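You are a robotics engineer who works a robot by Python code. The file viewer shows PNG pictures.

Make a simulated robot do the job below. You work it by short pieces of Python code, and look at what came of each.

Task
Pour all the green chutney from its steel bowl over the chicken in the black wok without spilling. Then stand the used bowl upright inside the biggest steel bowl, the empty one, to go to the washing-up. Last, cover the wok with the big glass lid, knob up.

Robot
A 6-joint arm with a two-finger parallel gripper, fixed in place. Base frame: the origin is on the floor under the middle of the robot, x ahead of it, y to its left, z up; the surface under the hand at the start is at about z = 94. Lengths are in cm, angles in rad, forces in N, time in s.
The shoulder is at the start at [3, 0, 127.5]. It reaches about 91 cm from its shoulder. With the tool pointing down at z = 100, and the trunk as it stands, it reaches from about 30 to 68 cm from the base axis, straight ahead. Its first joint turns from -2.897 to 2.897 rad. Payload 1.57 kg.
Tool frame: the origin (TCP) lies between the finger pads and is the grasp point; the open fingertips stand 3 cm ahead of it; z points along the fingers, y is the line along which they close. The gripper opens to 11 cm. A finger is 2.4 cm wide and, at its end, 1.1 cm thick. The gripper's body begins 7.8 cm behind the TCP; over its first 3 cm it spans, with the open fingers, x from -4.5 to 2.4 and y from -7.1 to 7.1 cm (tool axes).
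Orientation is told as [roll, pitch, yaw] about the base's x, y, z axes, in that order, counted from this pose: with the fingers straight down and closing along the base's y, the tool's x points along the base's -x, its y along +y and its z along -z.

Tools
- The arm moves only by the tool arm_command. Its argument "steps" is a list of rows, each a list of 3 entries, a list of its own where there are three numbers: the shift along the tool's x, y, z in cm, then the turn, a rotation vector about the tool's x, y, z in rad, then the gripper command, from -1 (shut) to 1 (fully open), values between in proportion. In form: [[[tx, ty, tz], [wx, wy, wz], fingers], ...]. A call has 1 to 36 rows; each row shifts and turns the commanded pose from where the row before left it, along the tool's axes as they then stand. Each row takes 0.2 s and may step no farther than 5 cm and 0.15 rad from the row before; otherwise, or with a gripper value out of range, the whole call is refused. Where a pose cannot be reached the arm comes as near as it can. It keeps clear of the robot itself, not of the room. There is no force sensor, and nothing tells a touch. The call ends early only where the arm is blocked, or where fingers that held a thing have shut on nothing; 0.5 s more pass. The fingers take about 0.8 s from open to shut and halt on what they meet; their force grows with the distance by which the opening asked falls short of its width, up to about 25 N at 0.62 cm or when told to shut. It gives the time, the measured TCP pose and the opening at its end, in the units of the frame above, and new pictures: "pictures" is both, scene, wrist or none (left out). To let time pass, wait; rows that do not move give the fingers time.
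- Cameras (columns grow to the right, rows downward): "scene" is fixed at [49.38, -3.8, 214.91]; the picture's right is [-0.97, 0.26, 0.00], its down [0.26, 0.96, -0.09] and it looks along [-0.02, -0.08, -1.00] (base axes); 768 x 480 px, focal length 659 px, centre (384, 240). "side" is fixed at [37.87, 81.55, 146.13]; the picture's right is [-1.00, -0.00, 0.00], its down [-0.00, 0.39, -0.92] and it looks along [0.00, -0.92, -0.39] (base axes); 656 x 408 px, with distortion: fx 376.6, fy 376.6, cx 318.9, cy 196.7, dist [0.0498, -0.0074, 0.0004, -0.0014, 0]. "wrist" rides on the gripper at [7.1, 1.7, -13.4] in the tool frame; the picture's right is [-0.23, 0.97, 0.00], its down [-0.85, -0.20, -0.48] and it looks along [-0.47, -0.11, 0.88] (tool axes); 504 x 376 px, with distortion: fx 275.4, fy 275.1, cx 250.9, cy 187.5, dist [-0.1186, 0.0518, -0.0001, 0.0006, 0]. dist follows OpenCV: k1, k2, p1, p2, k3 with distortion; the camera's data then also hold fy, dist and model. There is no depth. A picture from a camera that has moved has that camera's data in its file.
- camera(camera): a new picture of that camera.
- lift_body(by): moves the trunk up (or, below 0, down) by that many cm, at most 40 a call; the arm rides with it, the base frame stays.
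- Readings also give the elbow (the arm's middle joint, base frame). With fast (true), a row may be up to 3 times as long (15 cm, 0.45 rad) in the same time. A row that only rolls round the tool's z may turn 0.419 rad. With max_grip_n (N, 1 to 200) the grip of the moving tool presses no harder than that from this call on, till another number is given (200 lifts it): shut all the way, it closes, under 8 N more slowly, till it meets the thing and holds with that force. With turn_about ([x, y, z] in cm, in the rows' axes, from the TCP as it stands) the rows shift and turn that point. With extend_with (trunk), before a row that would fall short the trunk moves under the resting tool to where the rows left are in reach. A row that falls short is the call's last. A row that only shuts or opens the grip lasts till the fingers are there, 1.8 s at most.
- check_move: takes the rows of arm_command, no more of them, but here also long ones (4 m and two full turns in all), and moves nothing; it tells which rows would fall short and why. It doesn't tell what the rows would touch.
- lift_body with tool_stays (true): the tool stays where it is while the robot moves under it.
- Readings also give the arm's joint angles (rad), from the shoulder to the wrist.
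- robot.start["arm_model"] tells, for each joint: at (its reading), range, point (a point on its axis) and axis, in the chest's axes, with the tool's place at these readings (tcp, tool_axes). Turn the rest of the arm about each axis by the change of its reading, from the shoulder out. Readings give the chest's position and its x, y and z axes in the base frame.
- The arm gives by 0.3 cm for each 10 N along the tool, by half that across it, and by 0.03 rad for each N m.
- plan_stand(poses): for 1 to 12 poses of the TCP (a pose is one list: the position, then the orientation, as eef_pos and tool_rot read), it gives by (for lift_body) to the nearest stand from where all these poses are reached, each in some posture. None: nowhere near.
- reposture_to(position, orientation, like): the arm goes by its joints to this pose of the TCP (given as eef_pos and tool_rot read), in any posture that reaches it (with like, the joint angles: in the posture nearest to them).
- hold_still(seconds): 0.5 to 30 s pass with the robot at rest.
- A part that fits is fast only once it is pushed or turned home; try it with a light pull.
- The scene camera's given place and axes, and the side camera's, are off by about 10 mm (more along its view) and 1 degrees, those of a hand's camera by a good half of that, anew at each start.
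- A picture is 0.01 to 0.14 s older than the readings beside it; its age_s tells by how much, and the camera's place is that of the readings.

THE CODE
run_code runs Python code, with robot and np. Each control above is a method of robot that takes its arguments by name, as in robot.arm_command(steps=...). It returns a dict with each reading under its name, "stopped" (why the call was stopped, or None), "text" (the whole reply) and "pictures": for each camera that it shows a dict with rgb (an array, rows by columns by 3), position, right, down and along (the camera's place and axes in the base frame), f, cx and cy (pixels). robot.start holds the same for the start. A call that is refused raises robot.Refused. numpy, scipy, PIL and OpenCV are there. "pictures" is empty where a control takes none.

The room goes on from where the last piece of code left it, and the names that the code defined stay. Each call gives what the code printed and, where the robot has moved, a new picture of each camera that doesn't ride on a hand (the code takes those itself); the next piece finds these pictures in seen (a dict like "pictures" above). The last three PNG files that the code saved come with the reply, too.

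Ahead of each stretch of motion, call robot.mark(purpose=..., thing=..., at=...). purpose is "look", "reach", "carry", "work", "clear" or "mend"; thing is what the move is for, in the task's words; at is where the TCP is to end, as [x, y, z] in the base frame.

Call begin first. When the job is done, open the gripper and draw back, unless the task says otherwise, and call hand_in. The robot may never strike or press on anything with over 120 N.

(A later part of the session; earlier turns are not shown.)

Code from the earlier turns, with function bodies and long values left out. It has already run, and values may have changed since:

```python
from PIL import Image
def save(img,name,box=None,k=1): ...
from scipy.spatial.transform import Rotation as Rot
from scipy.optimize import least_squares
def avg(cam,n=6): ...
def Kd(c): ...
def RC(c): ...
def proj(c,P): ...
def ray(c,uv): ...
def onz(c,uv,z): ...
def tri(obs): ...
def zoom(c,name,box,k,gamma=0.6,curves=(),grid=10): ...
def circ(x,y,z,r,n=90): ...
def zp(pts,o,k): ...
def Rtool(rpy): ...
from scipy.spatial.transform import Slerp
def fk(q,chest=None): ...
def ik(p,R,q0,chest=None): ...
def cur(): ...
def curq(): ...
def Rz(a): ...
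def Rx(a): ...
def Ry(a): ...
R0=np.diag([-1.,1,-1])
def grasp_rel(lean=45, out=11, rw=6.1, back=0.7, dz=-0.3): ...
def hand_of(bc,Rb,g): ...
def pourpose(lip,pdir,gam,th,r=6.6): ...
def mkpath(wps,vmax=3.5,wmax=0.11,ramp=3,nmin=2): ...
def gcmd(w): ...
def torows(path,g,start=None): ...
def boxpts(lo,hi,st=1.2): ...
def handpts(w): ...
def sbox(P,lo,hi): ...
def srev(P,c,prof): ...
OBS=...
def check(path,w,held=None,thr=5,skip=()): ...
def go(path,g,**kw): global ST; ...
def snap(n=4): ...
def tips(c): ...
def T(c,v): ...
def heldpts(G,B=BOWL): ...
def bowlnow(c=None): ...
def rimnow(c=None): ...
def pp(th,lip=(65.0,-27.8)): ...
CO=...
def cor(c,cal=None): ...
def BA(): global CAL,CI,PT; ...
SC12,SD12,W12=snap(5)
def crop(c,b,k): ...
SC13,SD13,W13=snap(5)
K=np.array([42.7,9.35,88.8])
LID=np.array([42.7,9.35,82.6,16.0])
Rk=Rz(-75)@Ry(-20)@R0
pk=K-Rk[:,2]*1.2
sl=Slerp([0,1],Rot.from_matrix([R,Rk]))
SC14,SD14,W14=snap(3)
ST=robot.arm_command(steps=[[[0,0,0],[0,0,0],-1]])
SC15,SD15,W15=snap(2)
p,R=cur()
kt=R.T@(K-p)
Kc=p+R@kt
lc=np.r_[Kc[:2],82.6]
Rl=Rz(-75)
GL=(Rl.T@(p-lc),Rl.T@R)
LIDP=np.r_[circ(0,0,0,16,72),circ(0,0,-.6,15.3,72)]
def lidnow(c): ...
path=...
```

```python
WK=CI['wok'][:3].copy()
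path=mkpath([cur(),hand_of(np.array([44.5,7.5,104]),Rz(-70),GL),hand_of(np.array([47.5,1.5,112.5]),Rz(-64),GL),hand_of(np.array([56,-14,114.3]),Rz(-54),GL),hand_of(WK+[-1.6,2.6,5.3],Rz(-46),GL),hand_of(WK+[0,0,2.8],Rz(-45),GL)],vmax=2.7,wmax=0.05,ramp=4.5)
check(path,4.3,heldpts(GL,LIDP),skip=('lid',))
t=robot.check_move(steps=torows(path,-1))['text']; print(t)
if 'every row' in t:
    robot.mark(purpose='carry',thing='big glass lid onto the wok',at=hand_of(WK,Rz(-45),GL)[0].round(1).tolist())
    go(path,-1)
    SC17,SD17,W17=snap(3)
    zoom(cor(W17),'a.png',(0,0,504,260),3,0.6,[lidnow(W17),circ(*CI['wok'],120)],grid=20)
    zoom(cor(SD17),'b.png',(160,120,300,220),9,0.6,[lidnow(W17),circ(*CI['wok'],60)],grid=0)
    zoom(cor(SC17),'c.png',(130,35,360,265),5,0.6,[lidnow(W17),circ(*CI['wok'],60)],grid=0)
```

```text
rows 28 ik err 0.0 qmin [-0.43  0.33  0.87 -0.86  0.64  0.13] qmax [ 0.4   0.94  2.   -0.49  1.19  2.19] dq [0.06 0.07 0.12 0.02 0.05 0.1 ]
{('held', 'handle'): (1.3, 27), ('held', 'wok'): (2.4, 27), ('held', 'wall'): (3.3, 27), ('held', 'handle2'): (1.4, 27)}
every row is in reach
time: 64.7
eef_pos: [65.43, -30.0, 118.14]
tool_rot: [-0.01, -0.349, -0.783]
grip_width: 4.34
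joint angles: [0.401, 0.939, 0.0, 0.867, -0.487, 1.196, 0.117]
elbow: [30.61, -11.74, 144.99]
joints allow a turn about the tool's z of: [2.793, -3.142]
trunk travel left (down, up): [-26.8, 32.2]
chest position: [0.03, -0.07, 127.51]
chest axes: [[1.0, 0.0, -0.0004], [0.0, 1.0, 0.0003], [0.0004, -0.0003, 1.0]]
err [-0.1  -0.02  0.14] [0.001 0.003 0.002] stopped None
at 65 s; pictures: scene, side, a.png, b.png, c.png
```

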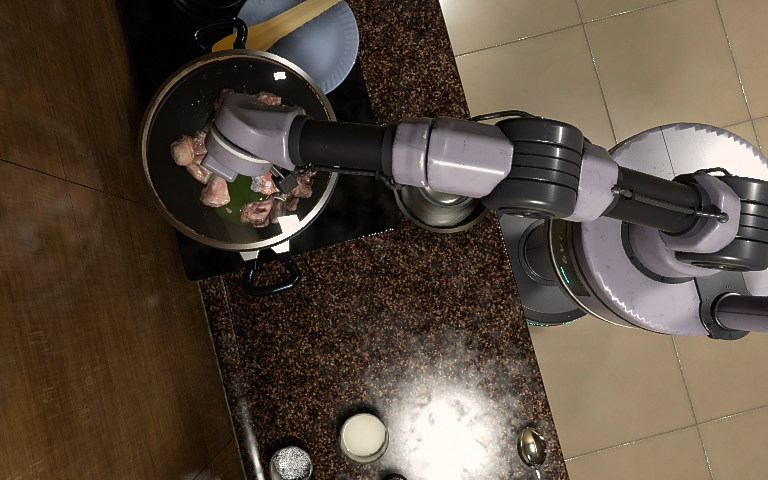

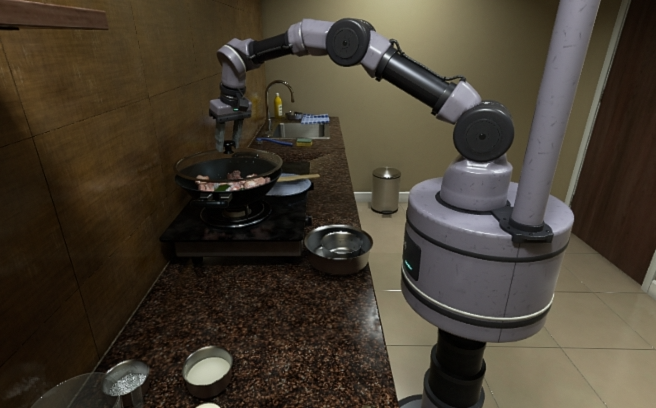

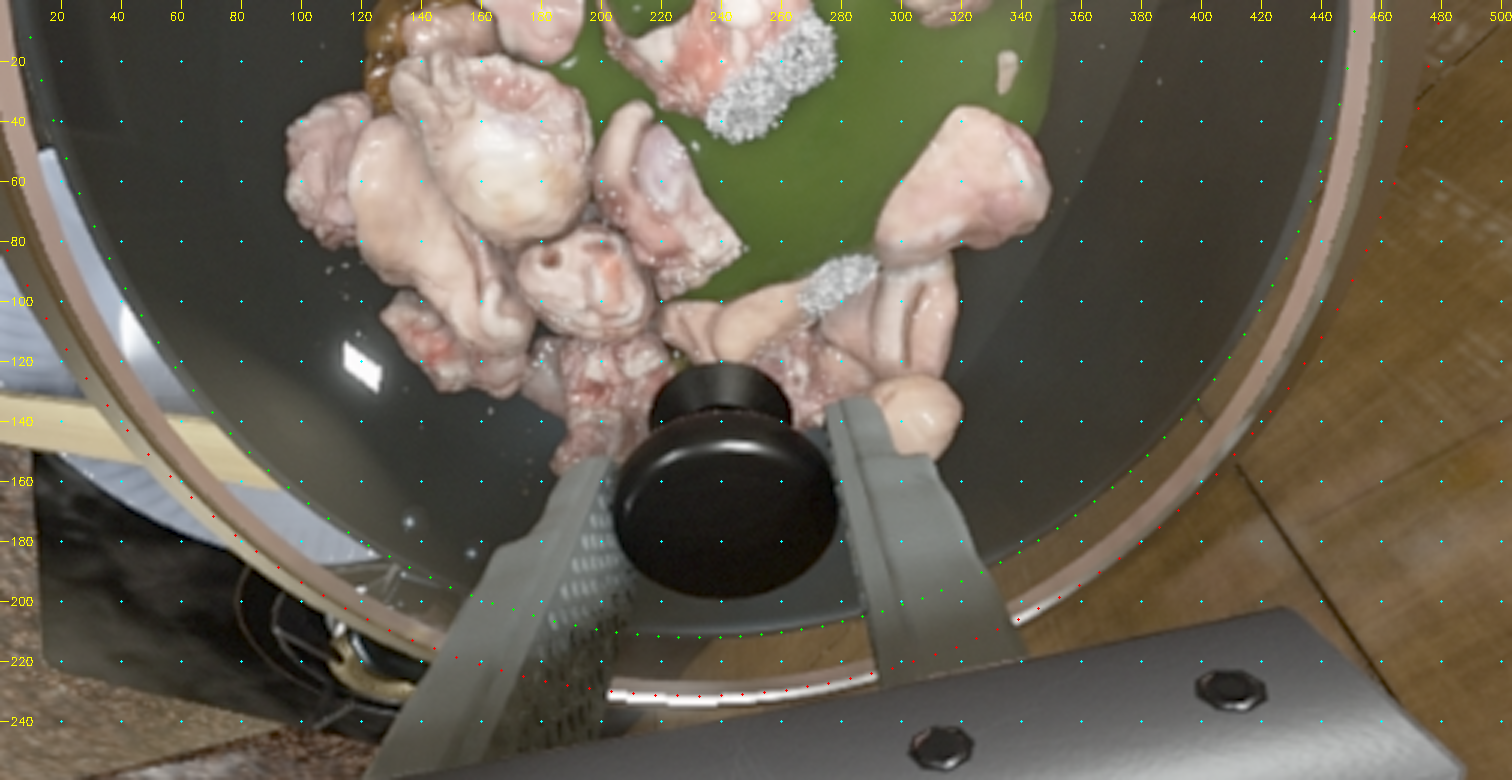

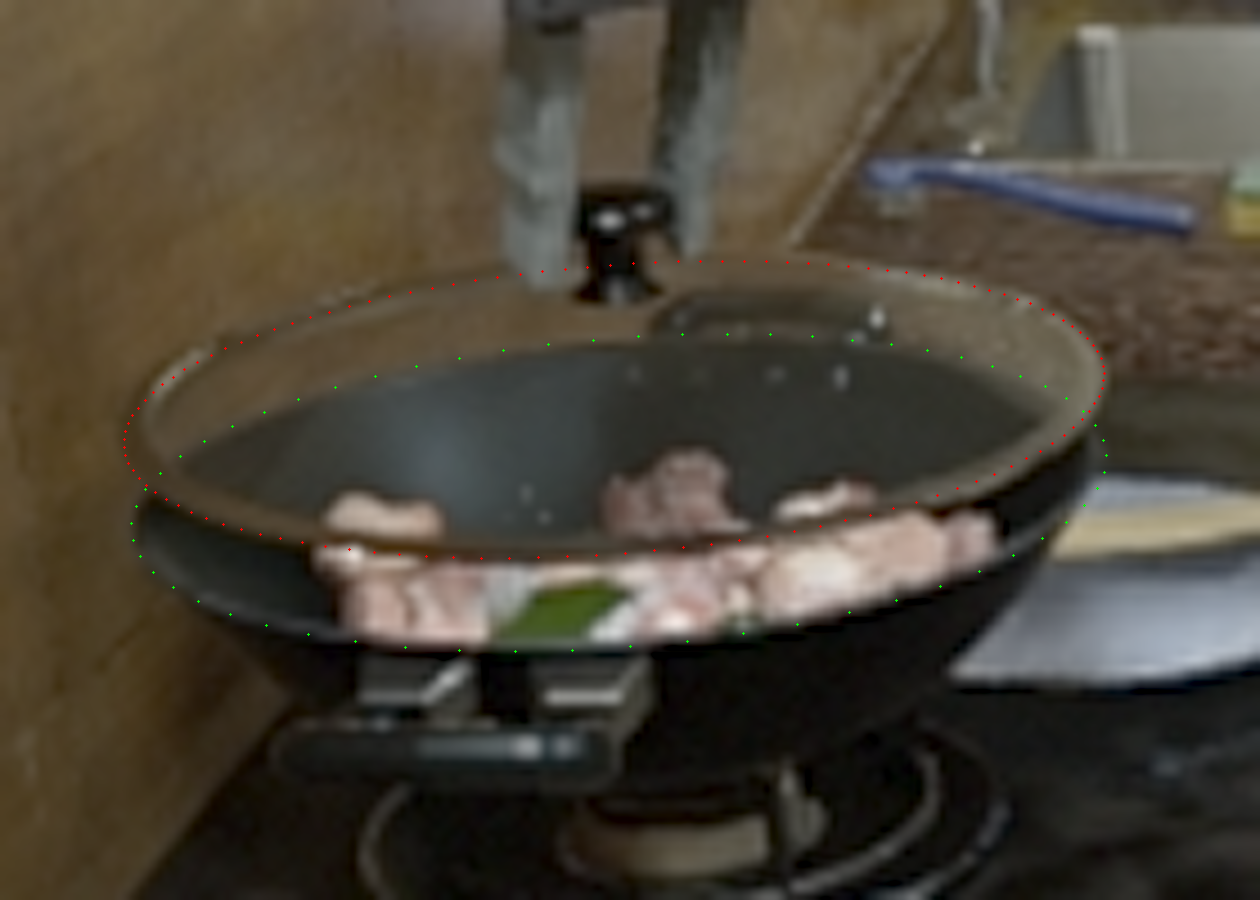

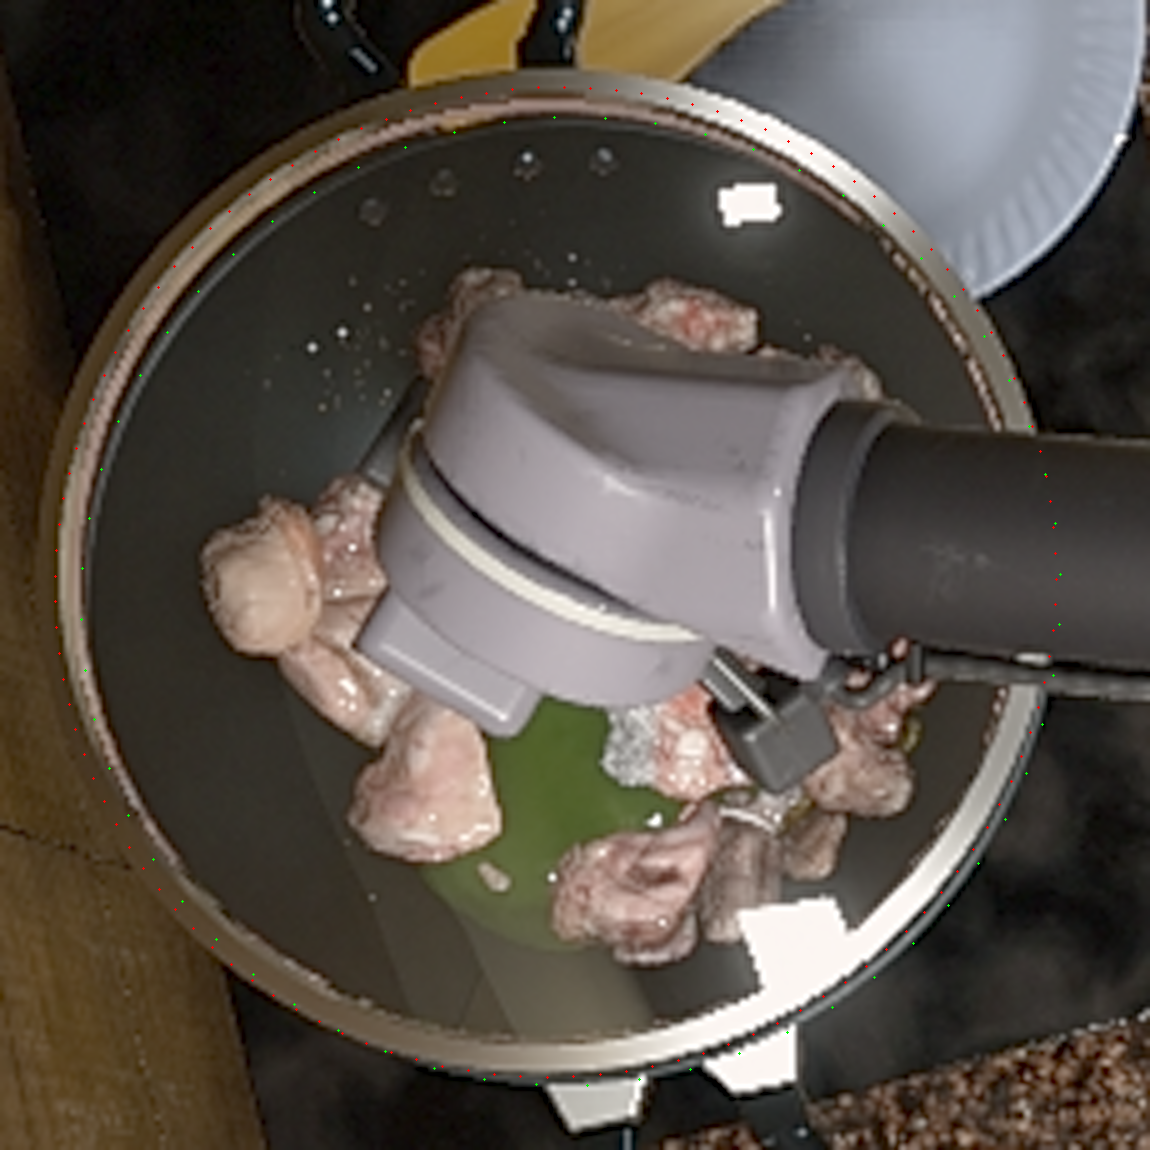

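```python
def fitring(obs,x0):
    def ring(x,t): return np.c_[x[3]*np.cos(t),x[3]*np.sin(t),0*t]@Rot.from_rotvec([x[4],x[5],0]).as_matrix().T+x[:3]
    t=np.linspace(0,2*np.pi,1441)
    def f(x):
        r=[]
        for c,uv in obs:
            q=proj(c,ring(x,t)); i=np.linalg.norm(uv[:,None]-q[None,:-1],axis=2).argmin(1); d=q[i+1]-q[i]; d/=np.linalg.norm(d,axis=1,keepdims=True)
            r.append((uv-q[i])[:,0]*d[:,1]-(uv-q[i])[:,1]*d[:,0])
        return np.concatenate(r)
    s=least_squares(f,np.r_[x0,0,0]); print(s.x.round(3),'rms',np.sqrt((s.fun**2).mean()).round(2)); return s.x
L17=fitring([(cor(SC17),zp([(38,570),(75,375),(200,192),(400,90),(550,68),(690,87),(850,165),(975,298),(1035,425),(1038,690),(990,820),(860,975),(700,1052),(550,1075),(400,1052),(230,962),(100,800)],(130,35),5)),
 (cor(SD17),zp([(122,440),(160,372),(230,333),(340,293),(480,267),(760,254),(900,266),(1020,296),(1085,335),(1105,380),(1080,428),(990,487),(850,527),(700,548),(500,557),(330,545),(200,515),(145,480)],(160,120),9))],[65.7,-30,110.7,16])
WF=fitring([(cor(c),uv) for n,c,uv in CO if n=='wok' and c['kind']!='wrist'],CI['wok'])
```

```text
[ 65.671 -30.57  110.828  16.221  -0.013  -0.016] rms 0.6
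[ 65.693 -30.131 107.862  16.038  -0.01   -0.006] rms 0.46
at 65 s; pictures: none, as the robot has not moved
```

```python
p,R=cur()
path=mkpath([(p,R),(p+[0.02,0.38,-1.3],R),(p+[0.02,0.4,-2.9],R)],vmax=0.6,ramp=3)
robot.mark(purpose='carry',thing='big glass lid onto the wok',at=path[-1][0].round(1).tolist())
go(path,-1)
SC18,SD18,W18=snap(3)
zoom(cor(W18),'a.png',(0,0,504,260),3,0.6,[lidnow(W18),circ(*CI['wok'],120)],grid=20)
zoom(cor(SD18),'b.png',(160,120,300,220),9,0.6,[circ(*CI['wok'],60)],grid=0)
zoom(cor(SC18),'c.png',(130,35,360,265),5,0.6,[circ(*CI['wok'],60)],grid=0)
```

```text
time: 66.7
eef_pos: [65.37, -29.63, 115.29]
tool_rot: [-0.009, -0.348, -0.782]
grip_width: 4.34
joint angles: [0.394, 0.953, 0.0, 0.929, -0.469, 1.107, 0.168]
elbow: [30.57, -11.65, 144.13]
joints allow a turn about the tool's z of: [2.793, -3.142]
trunk travel left (down, up): [-26.8, 32.2]
chest position: [0.04, -0.07, 127.51]
chest axes: [[1.0, 0.0, -0.0005], [0.0, 1.0, 0.0003], [0.0005, -0.0003, 1.0]]
err [-0.08 -0.03  0.05] [0.001 0.    0.001] stopped None
at 67 s; pictures: scene, side, a.png, b.png, c.png
```

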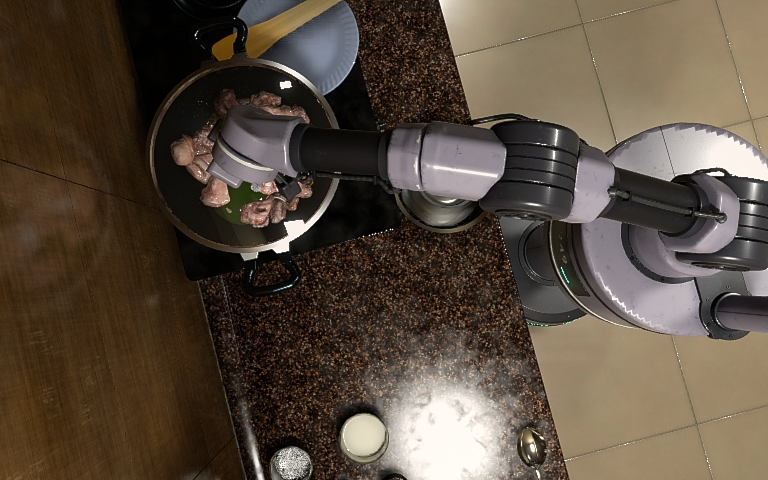

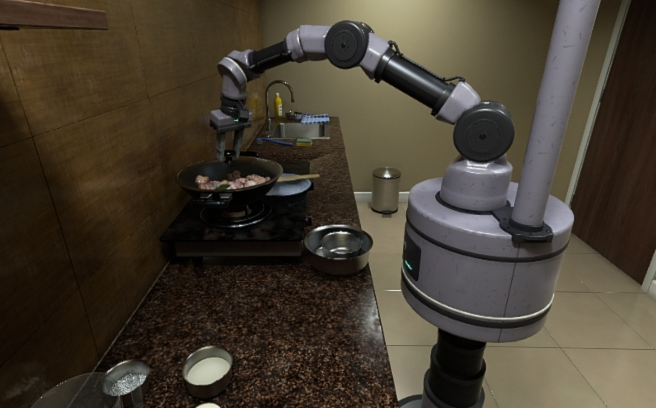

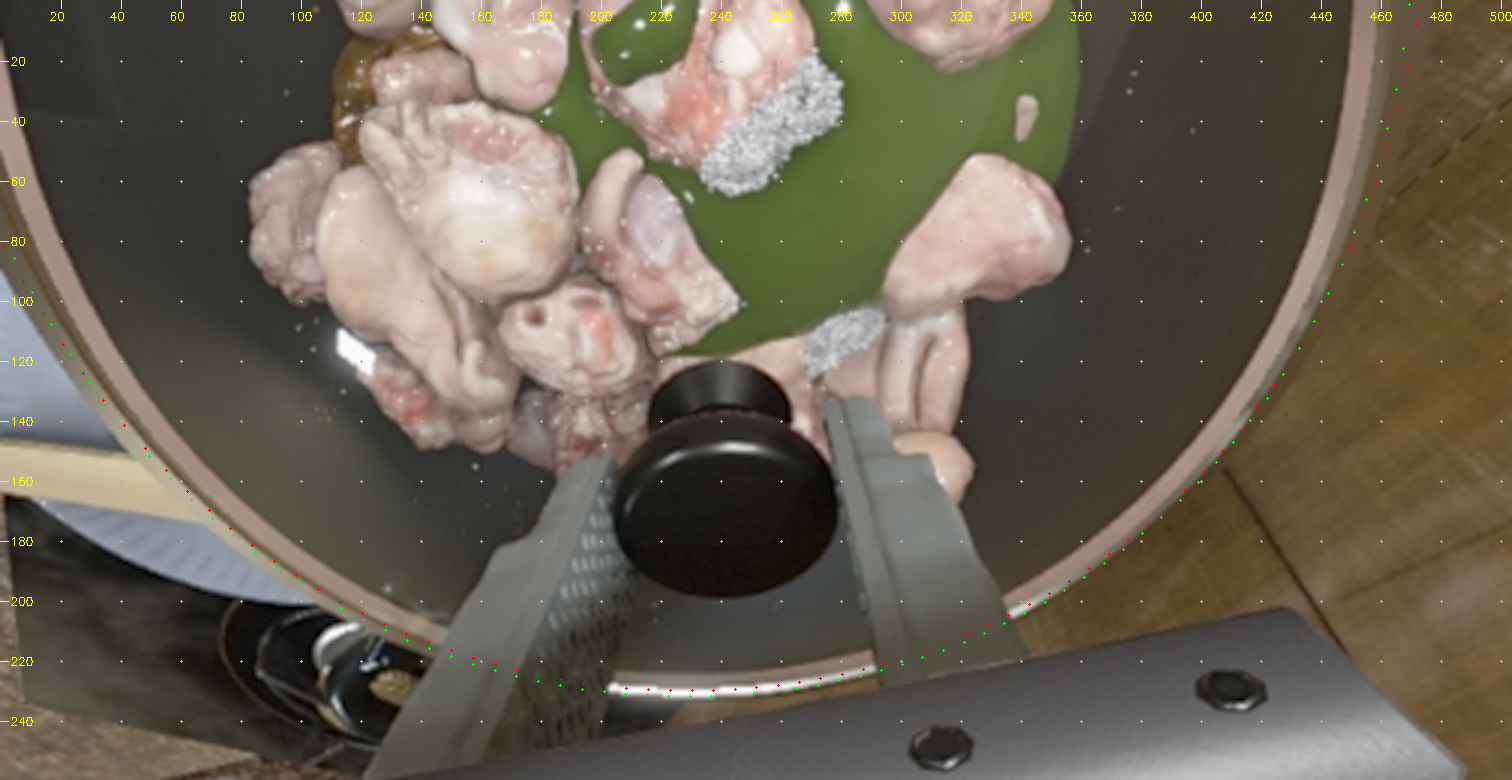

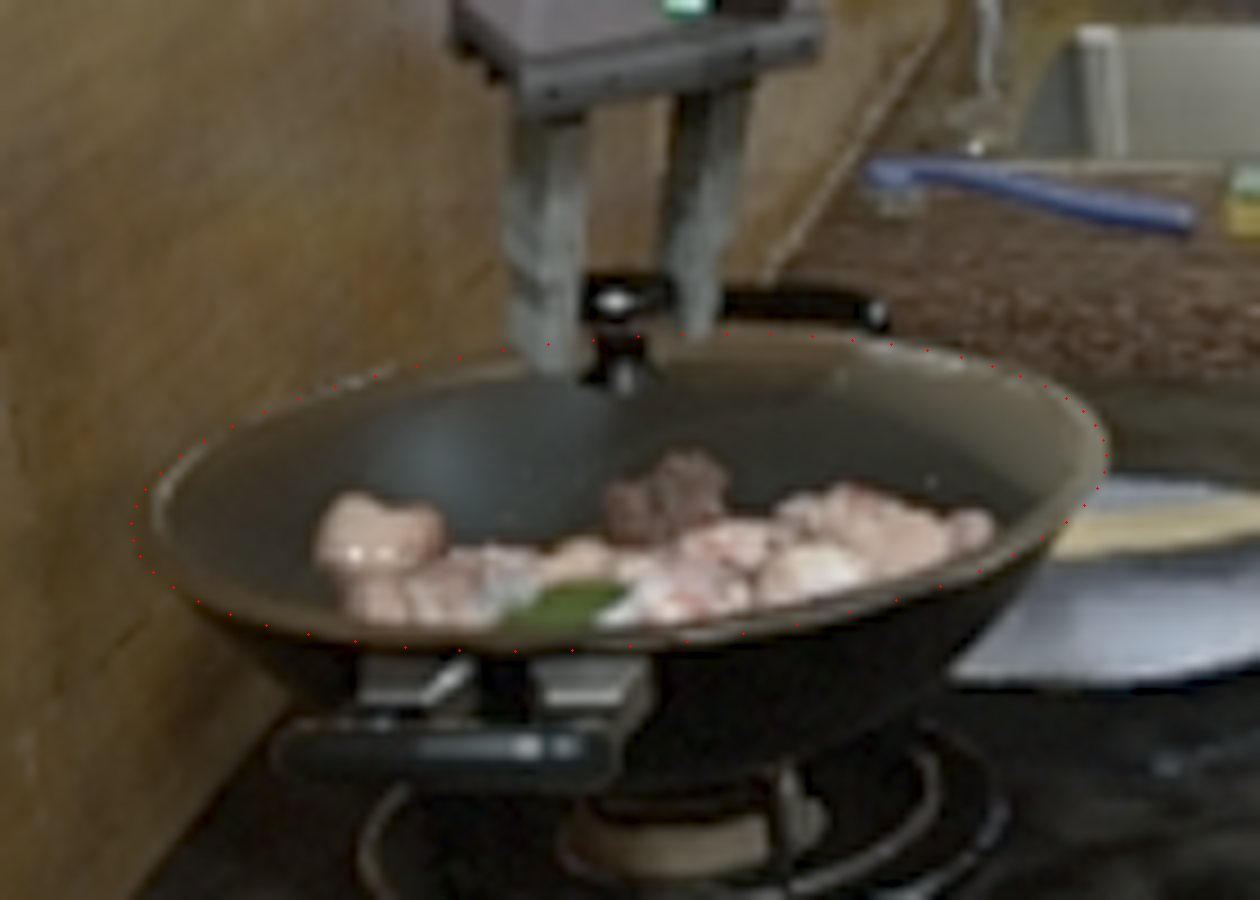

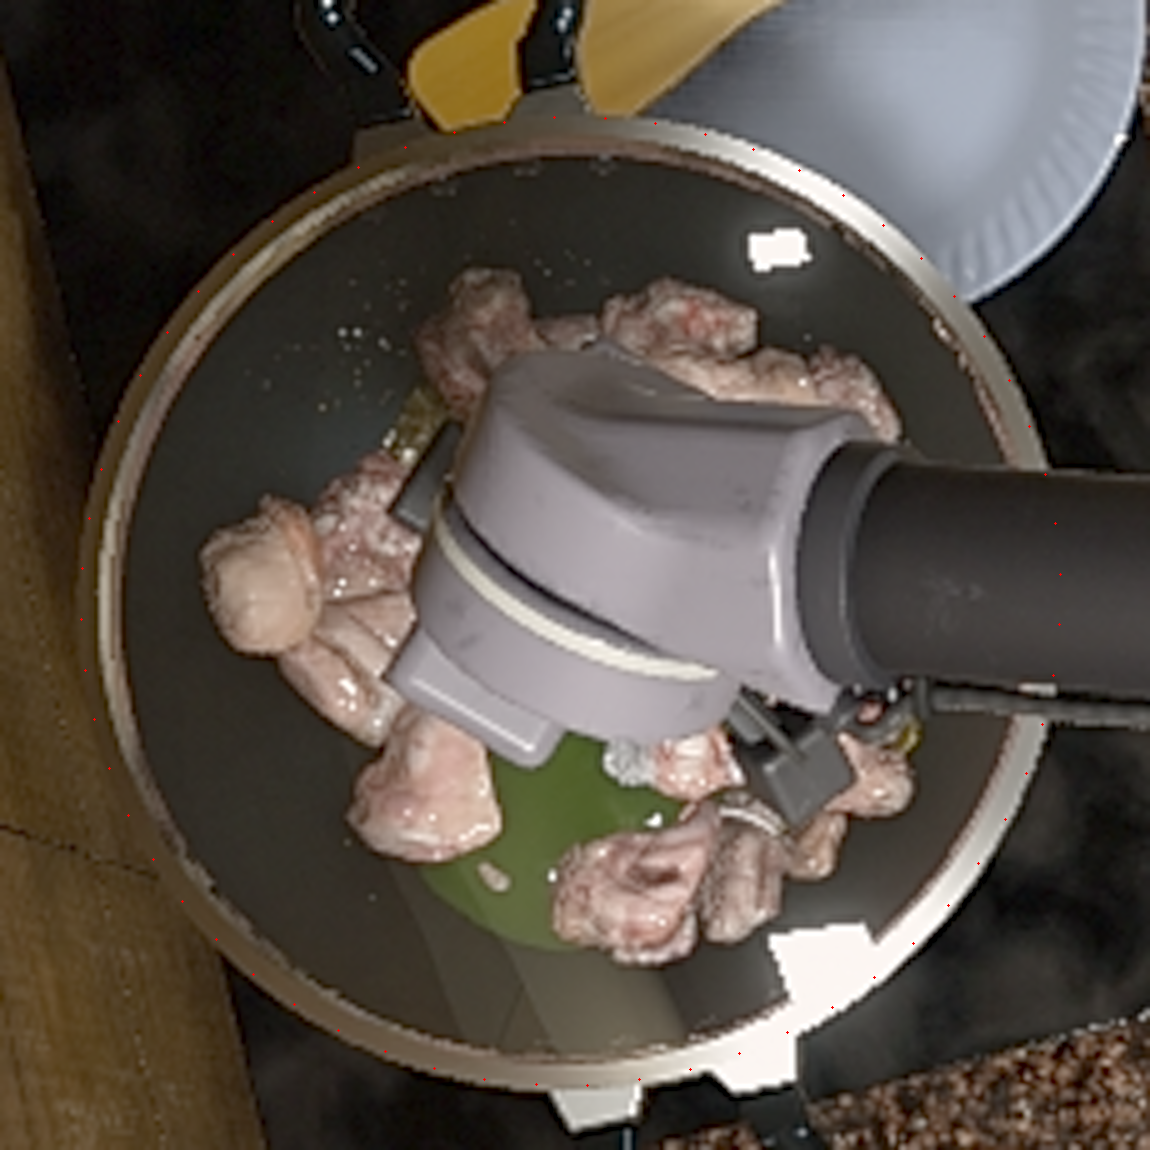

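```python
p,R=cur(); end=np.array([47,-14,130.])
robot.mark(purpose='clear',thing='big glass lid',at=end.tolist())
ST=robot.arm_command(steps=[[[0,0,0],[0,0,0],gcmd(7.5)]]); print(ST['grip_width'],ST['eef_pos'])
p,R=cur()
path=mkpath([(p,R),(p-R[:,2]*5.5,R),(end,R)],vmax=3.2,ramp=3)
ws=np.interp(np.arange(len(path)),[1,6],[7.5,11])
go(path,[gcmd(x) for x in ws])
ST=robot.hold_still(seconds=1)
SC19,SD19,W19=snap(4)
zoom(cor(SD19),'b.png',(150,130,400,310),5,0.6,[circ(*CI['wok'],40)],grid=0)
zoom(cor(SC19),'c.png',(120,0,580,480),2,0.7,[circ(*CI['wok'],40),circ(*CI['big'],30)],grid=0)
zoom(cor(W19),'a.png',(0,0,504,376),2,0.6,grid=0)
```

```text
7.52 [65.47, -29.57, 115.24]
time: 71.0
eef_pos: [47.03, -14.01, 129.96]
tool_rot: [-0.007, -0.359, -0.785]
grip_width: 10.95
joint angles: [0.201, 0.133, 0.0, 1.82, -0.541, 1.059, 0.431]
elbow: [10.9, -1.73, 161.0]
joints allow a turn about the tool's z of: [2.443, -3.316]
trunk travel left (down, up): [-26.8, 32.2]
chest position: [-0.05, -0.06, 127.57]
chest axes: [[1.0, 0.0, 0.0], [0.0, 1.0, 0.0], [0.0, 0.0, 1.0]]
err [ 0.03 -0.01 -0.04] [-0.006 -0.009 -0.002] stopped None
at 72 s; pictures: scene, side, b.png, c.png, a.png
```

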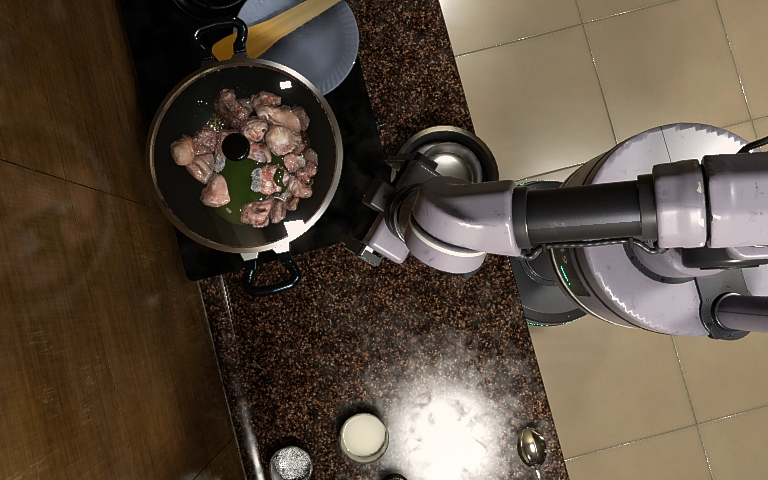

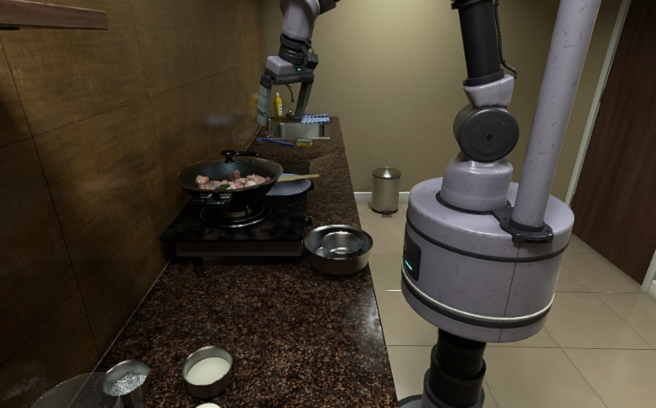

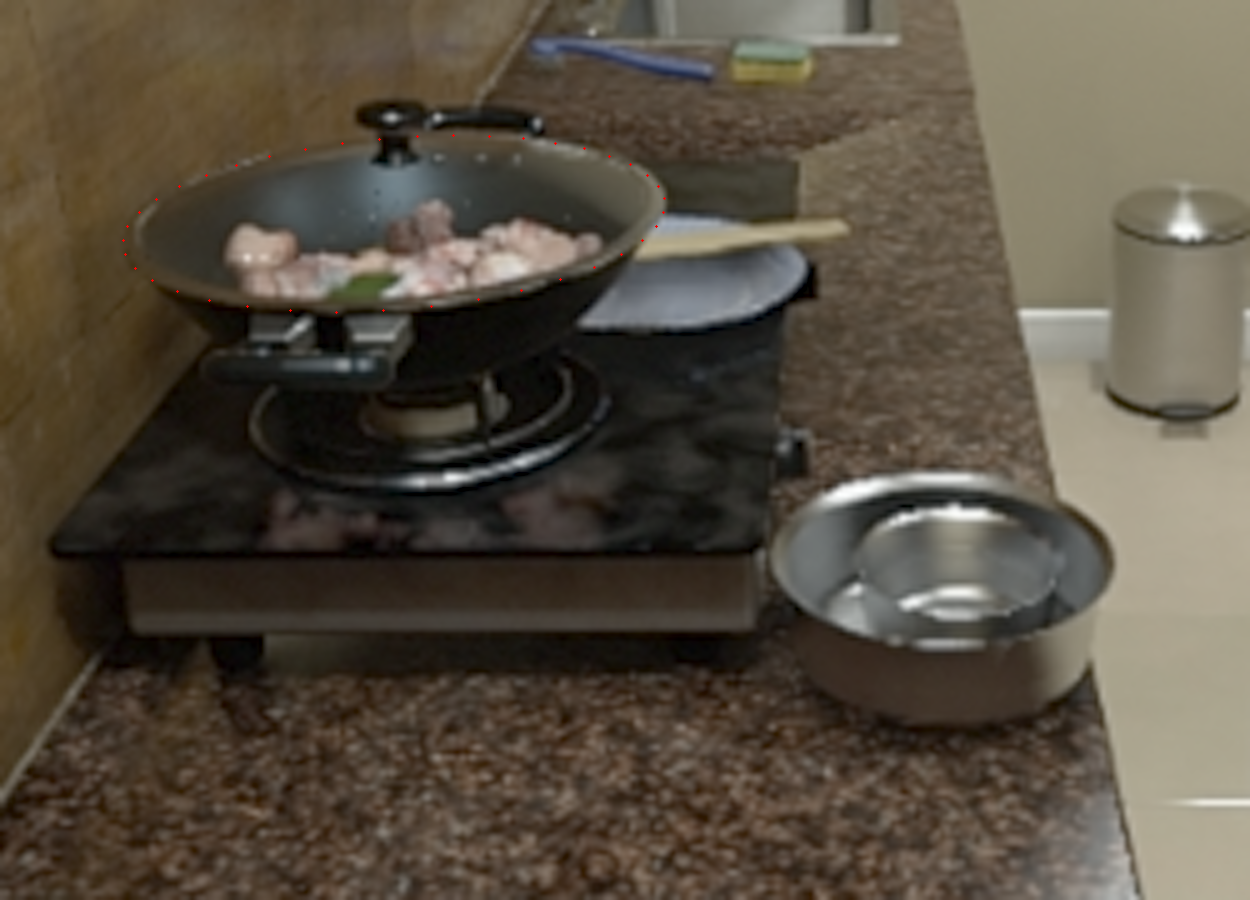

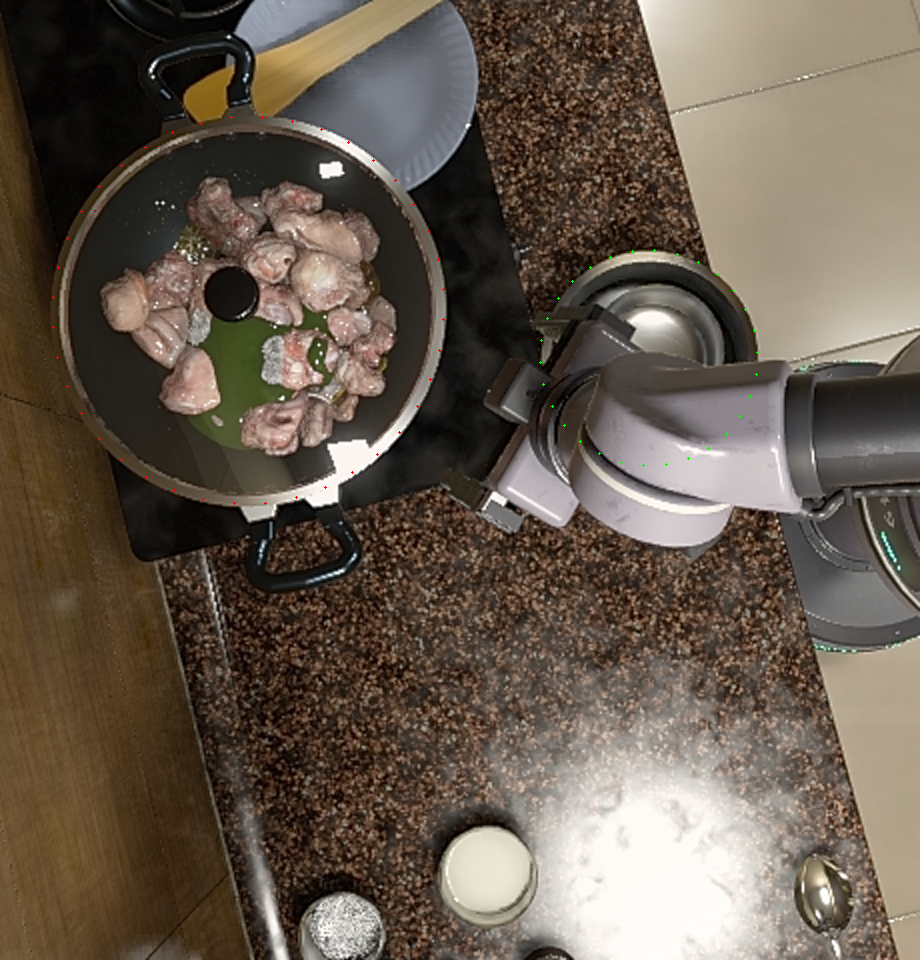

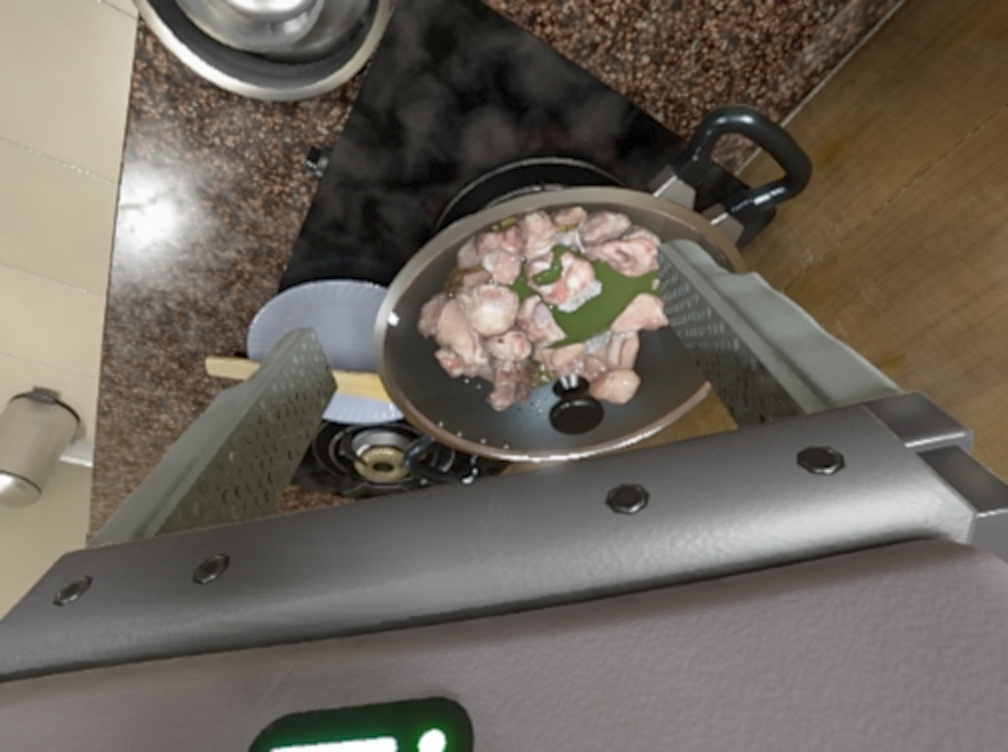

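Request:
hand_in()

```text
Handed in.
```

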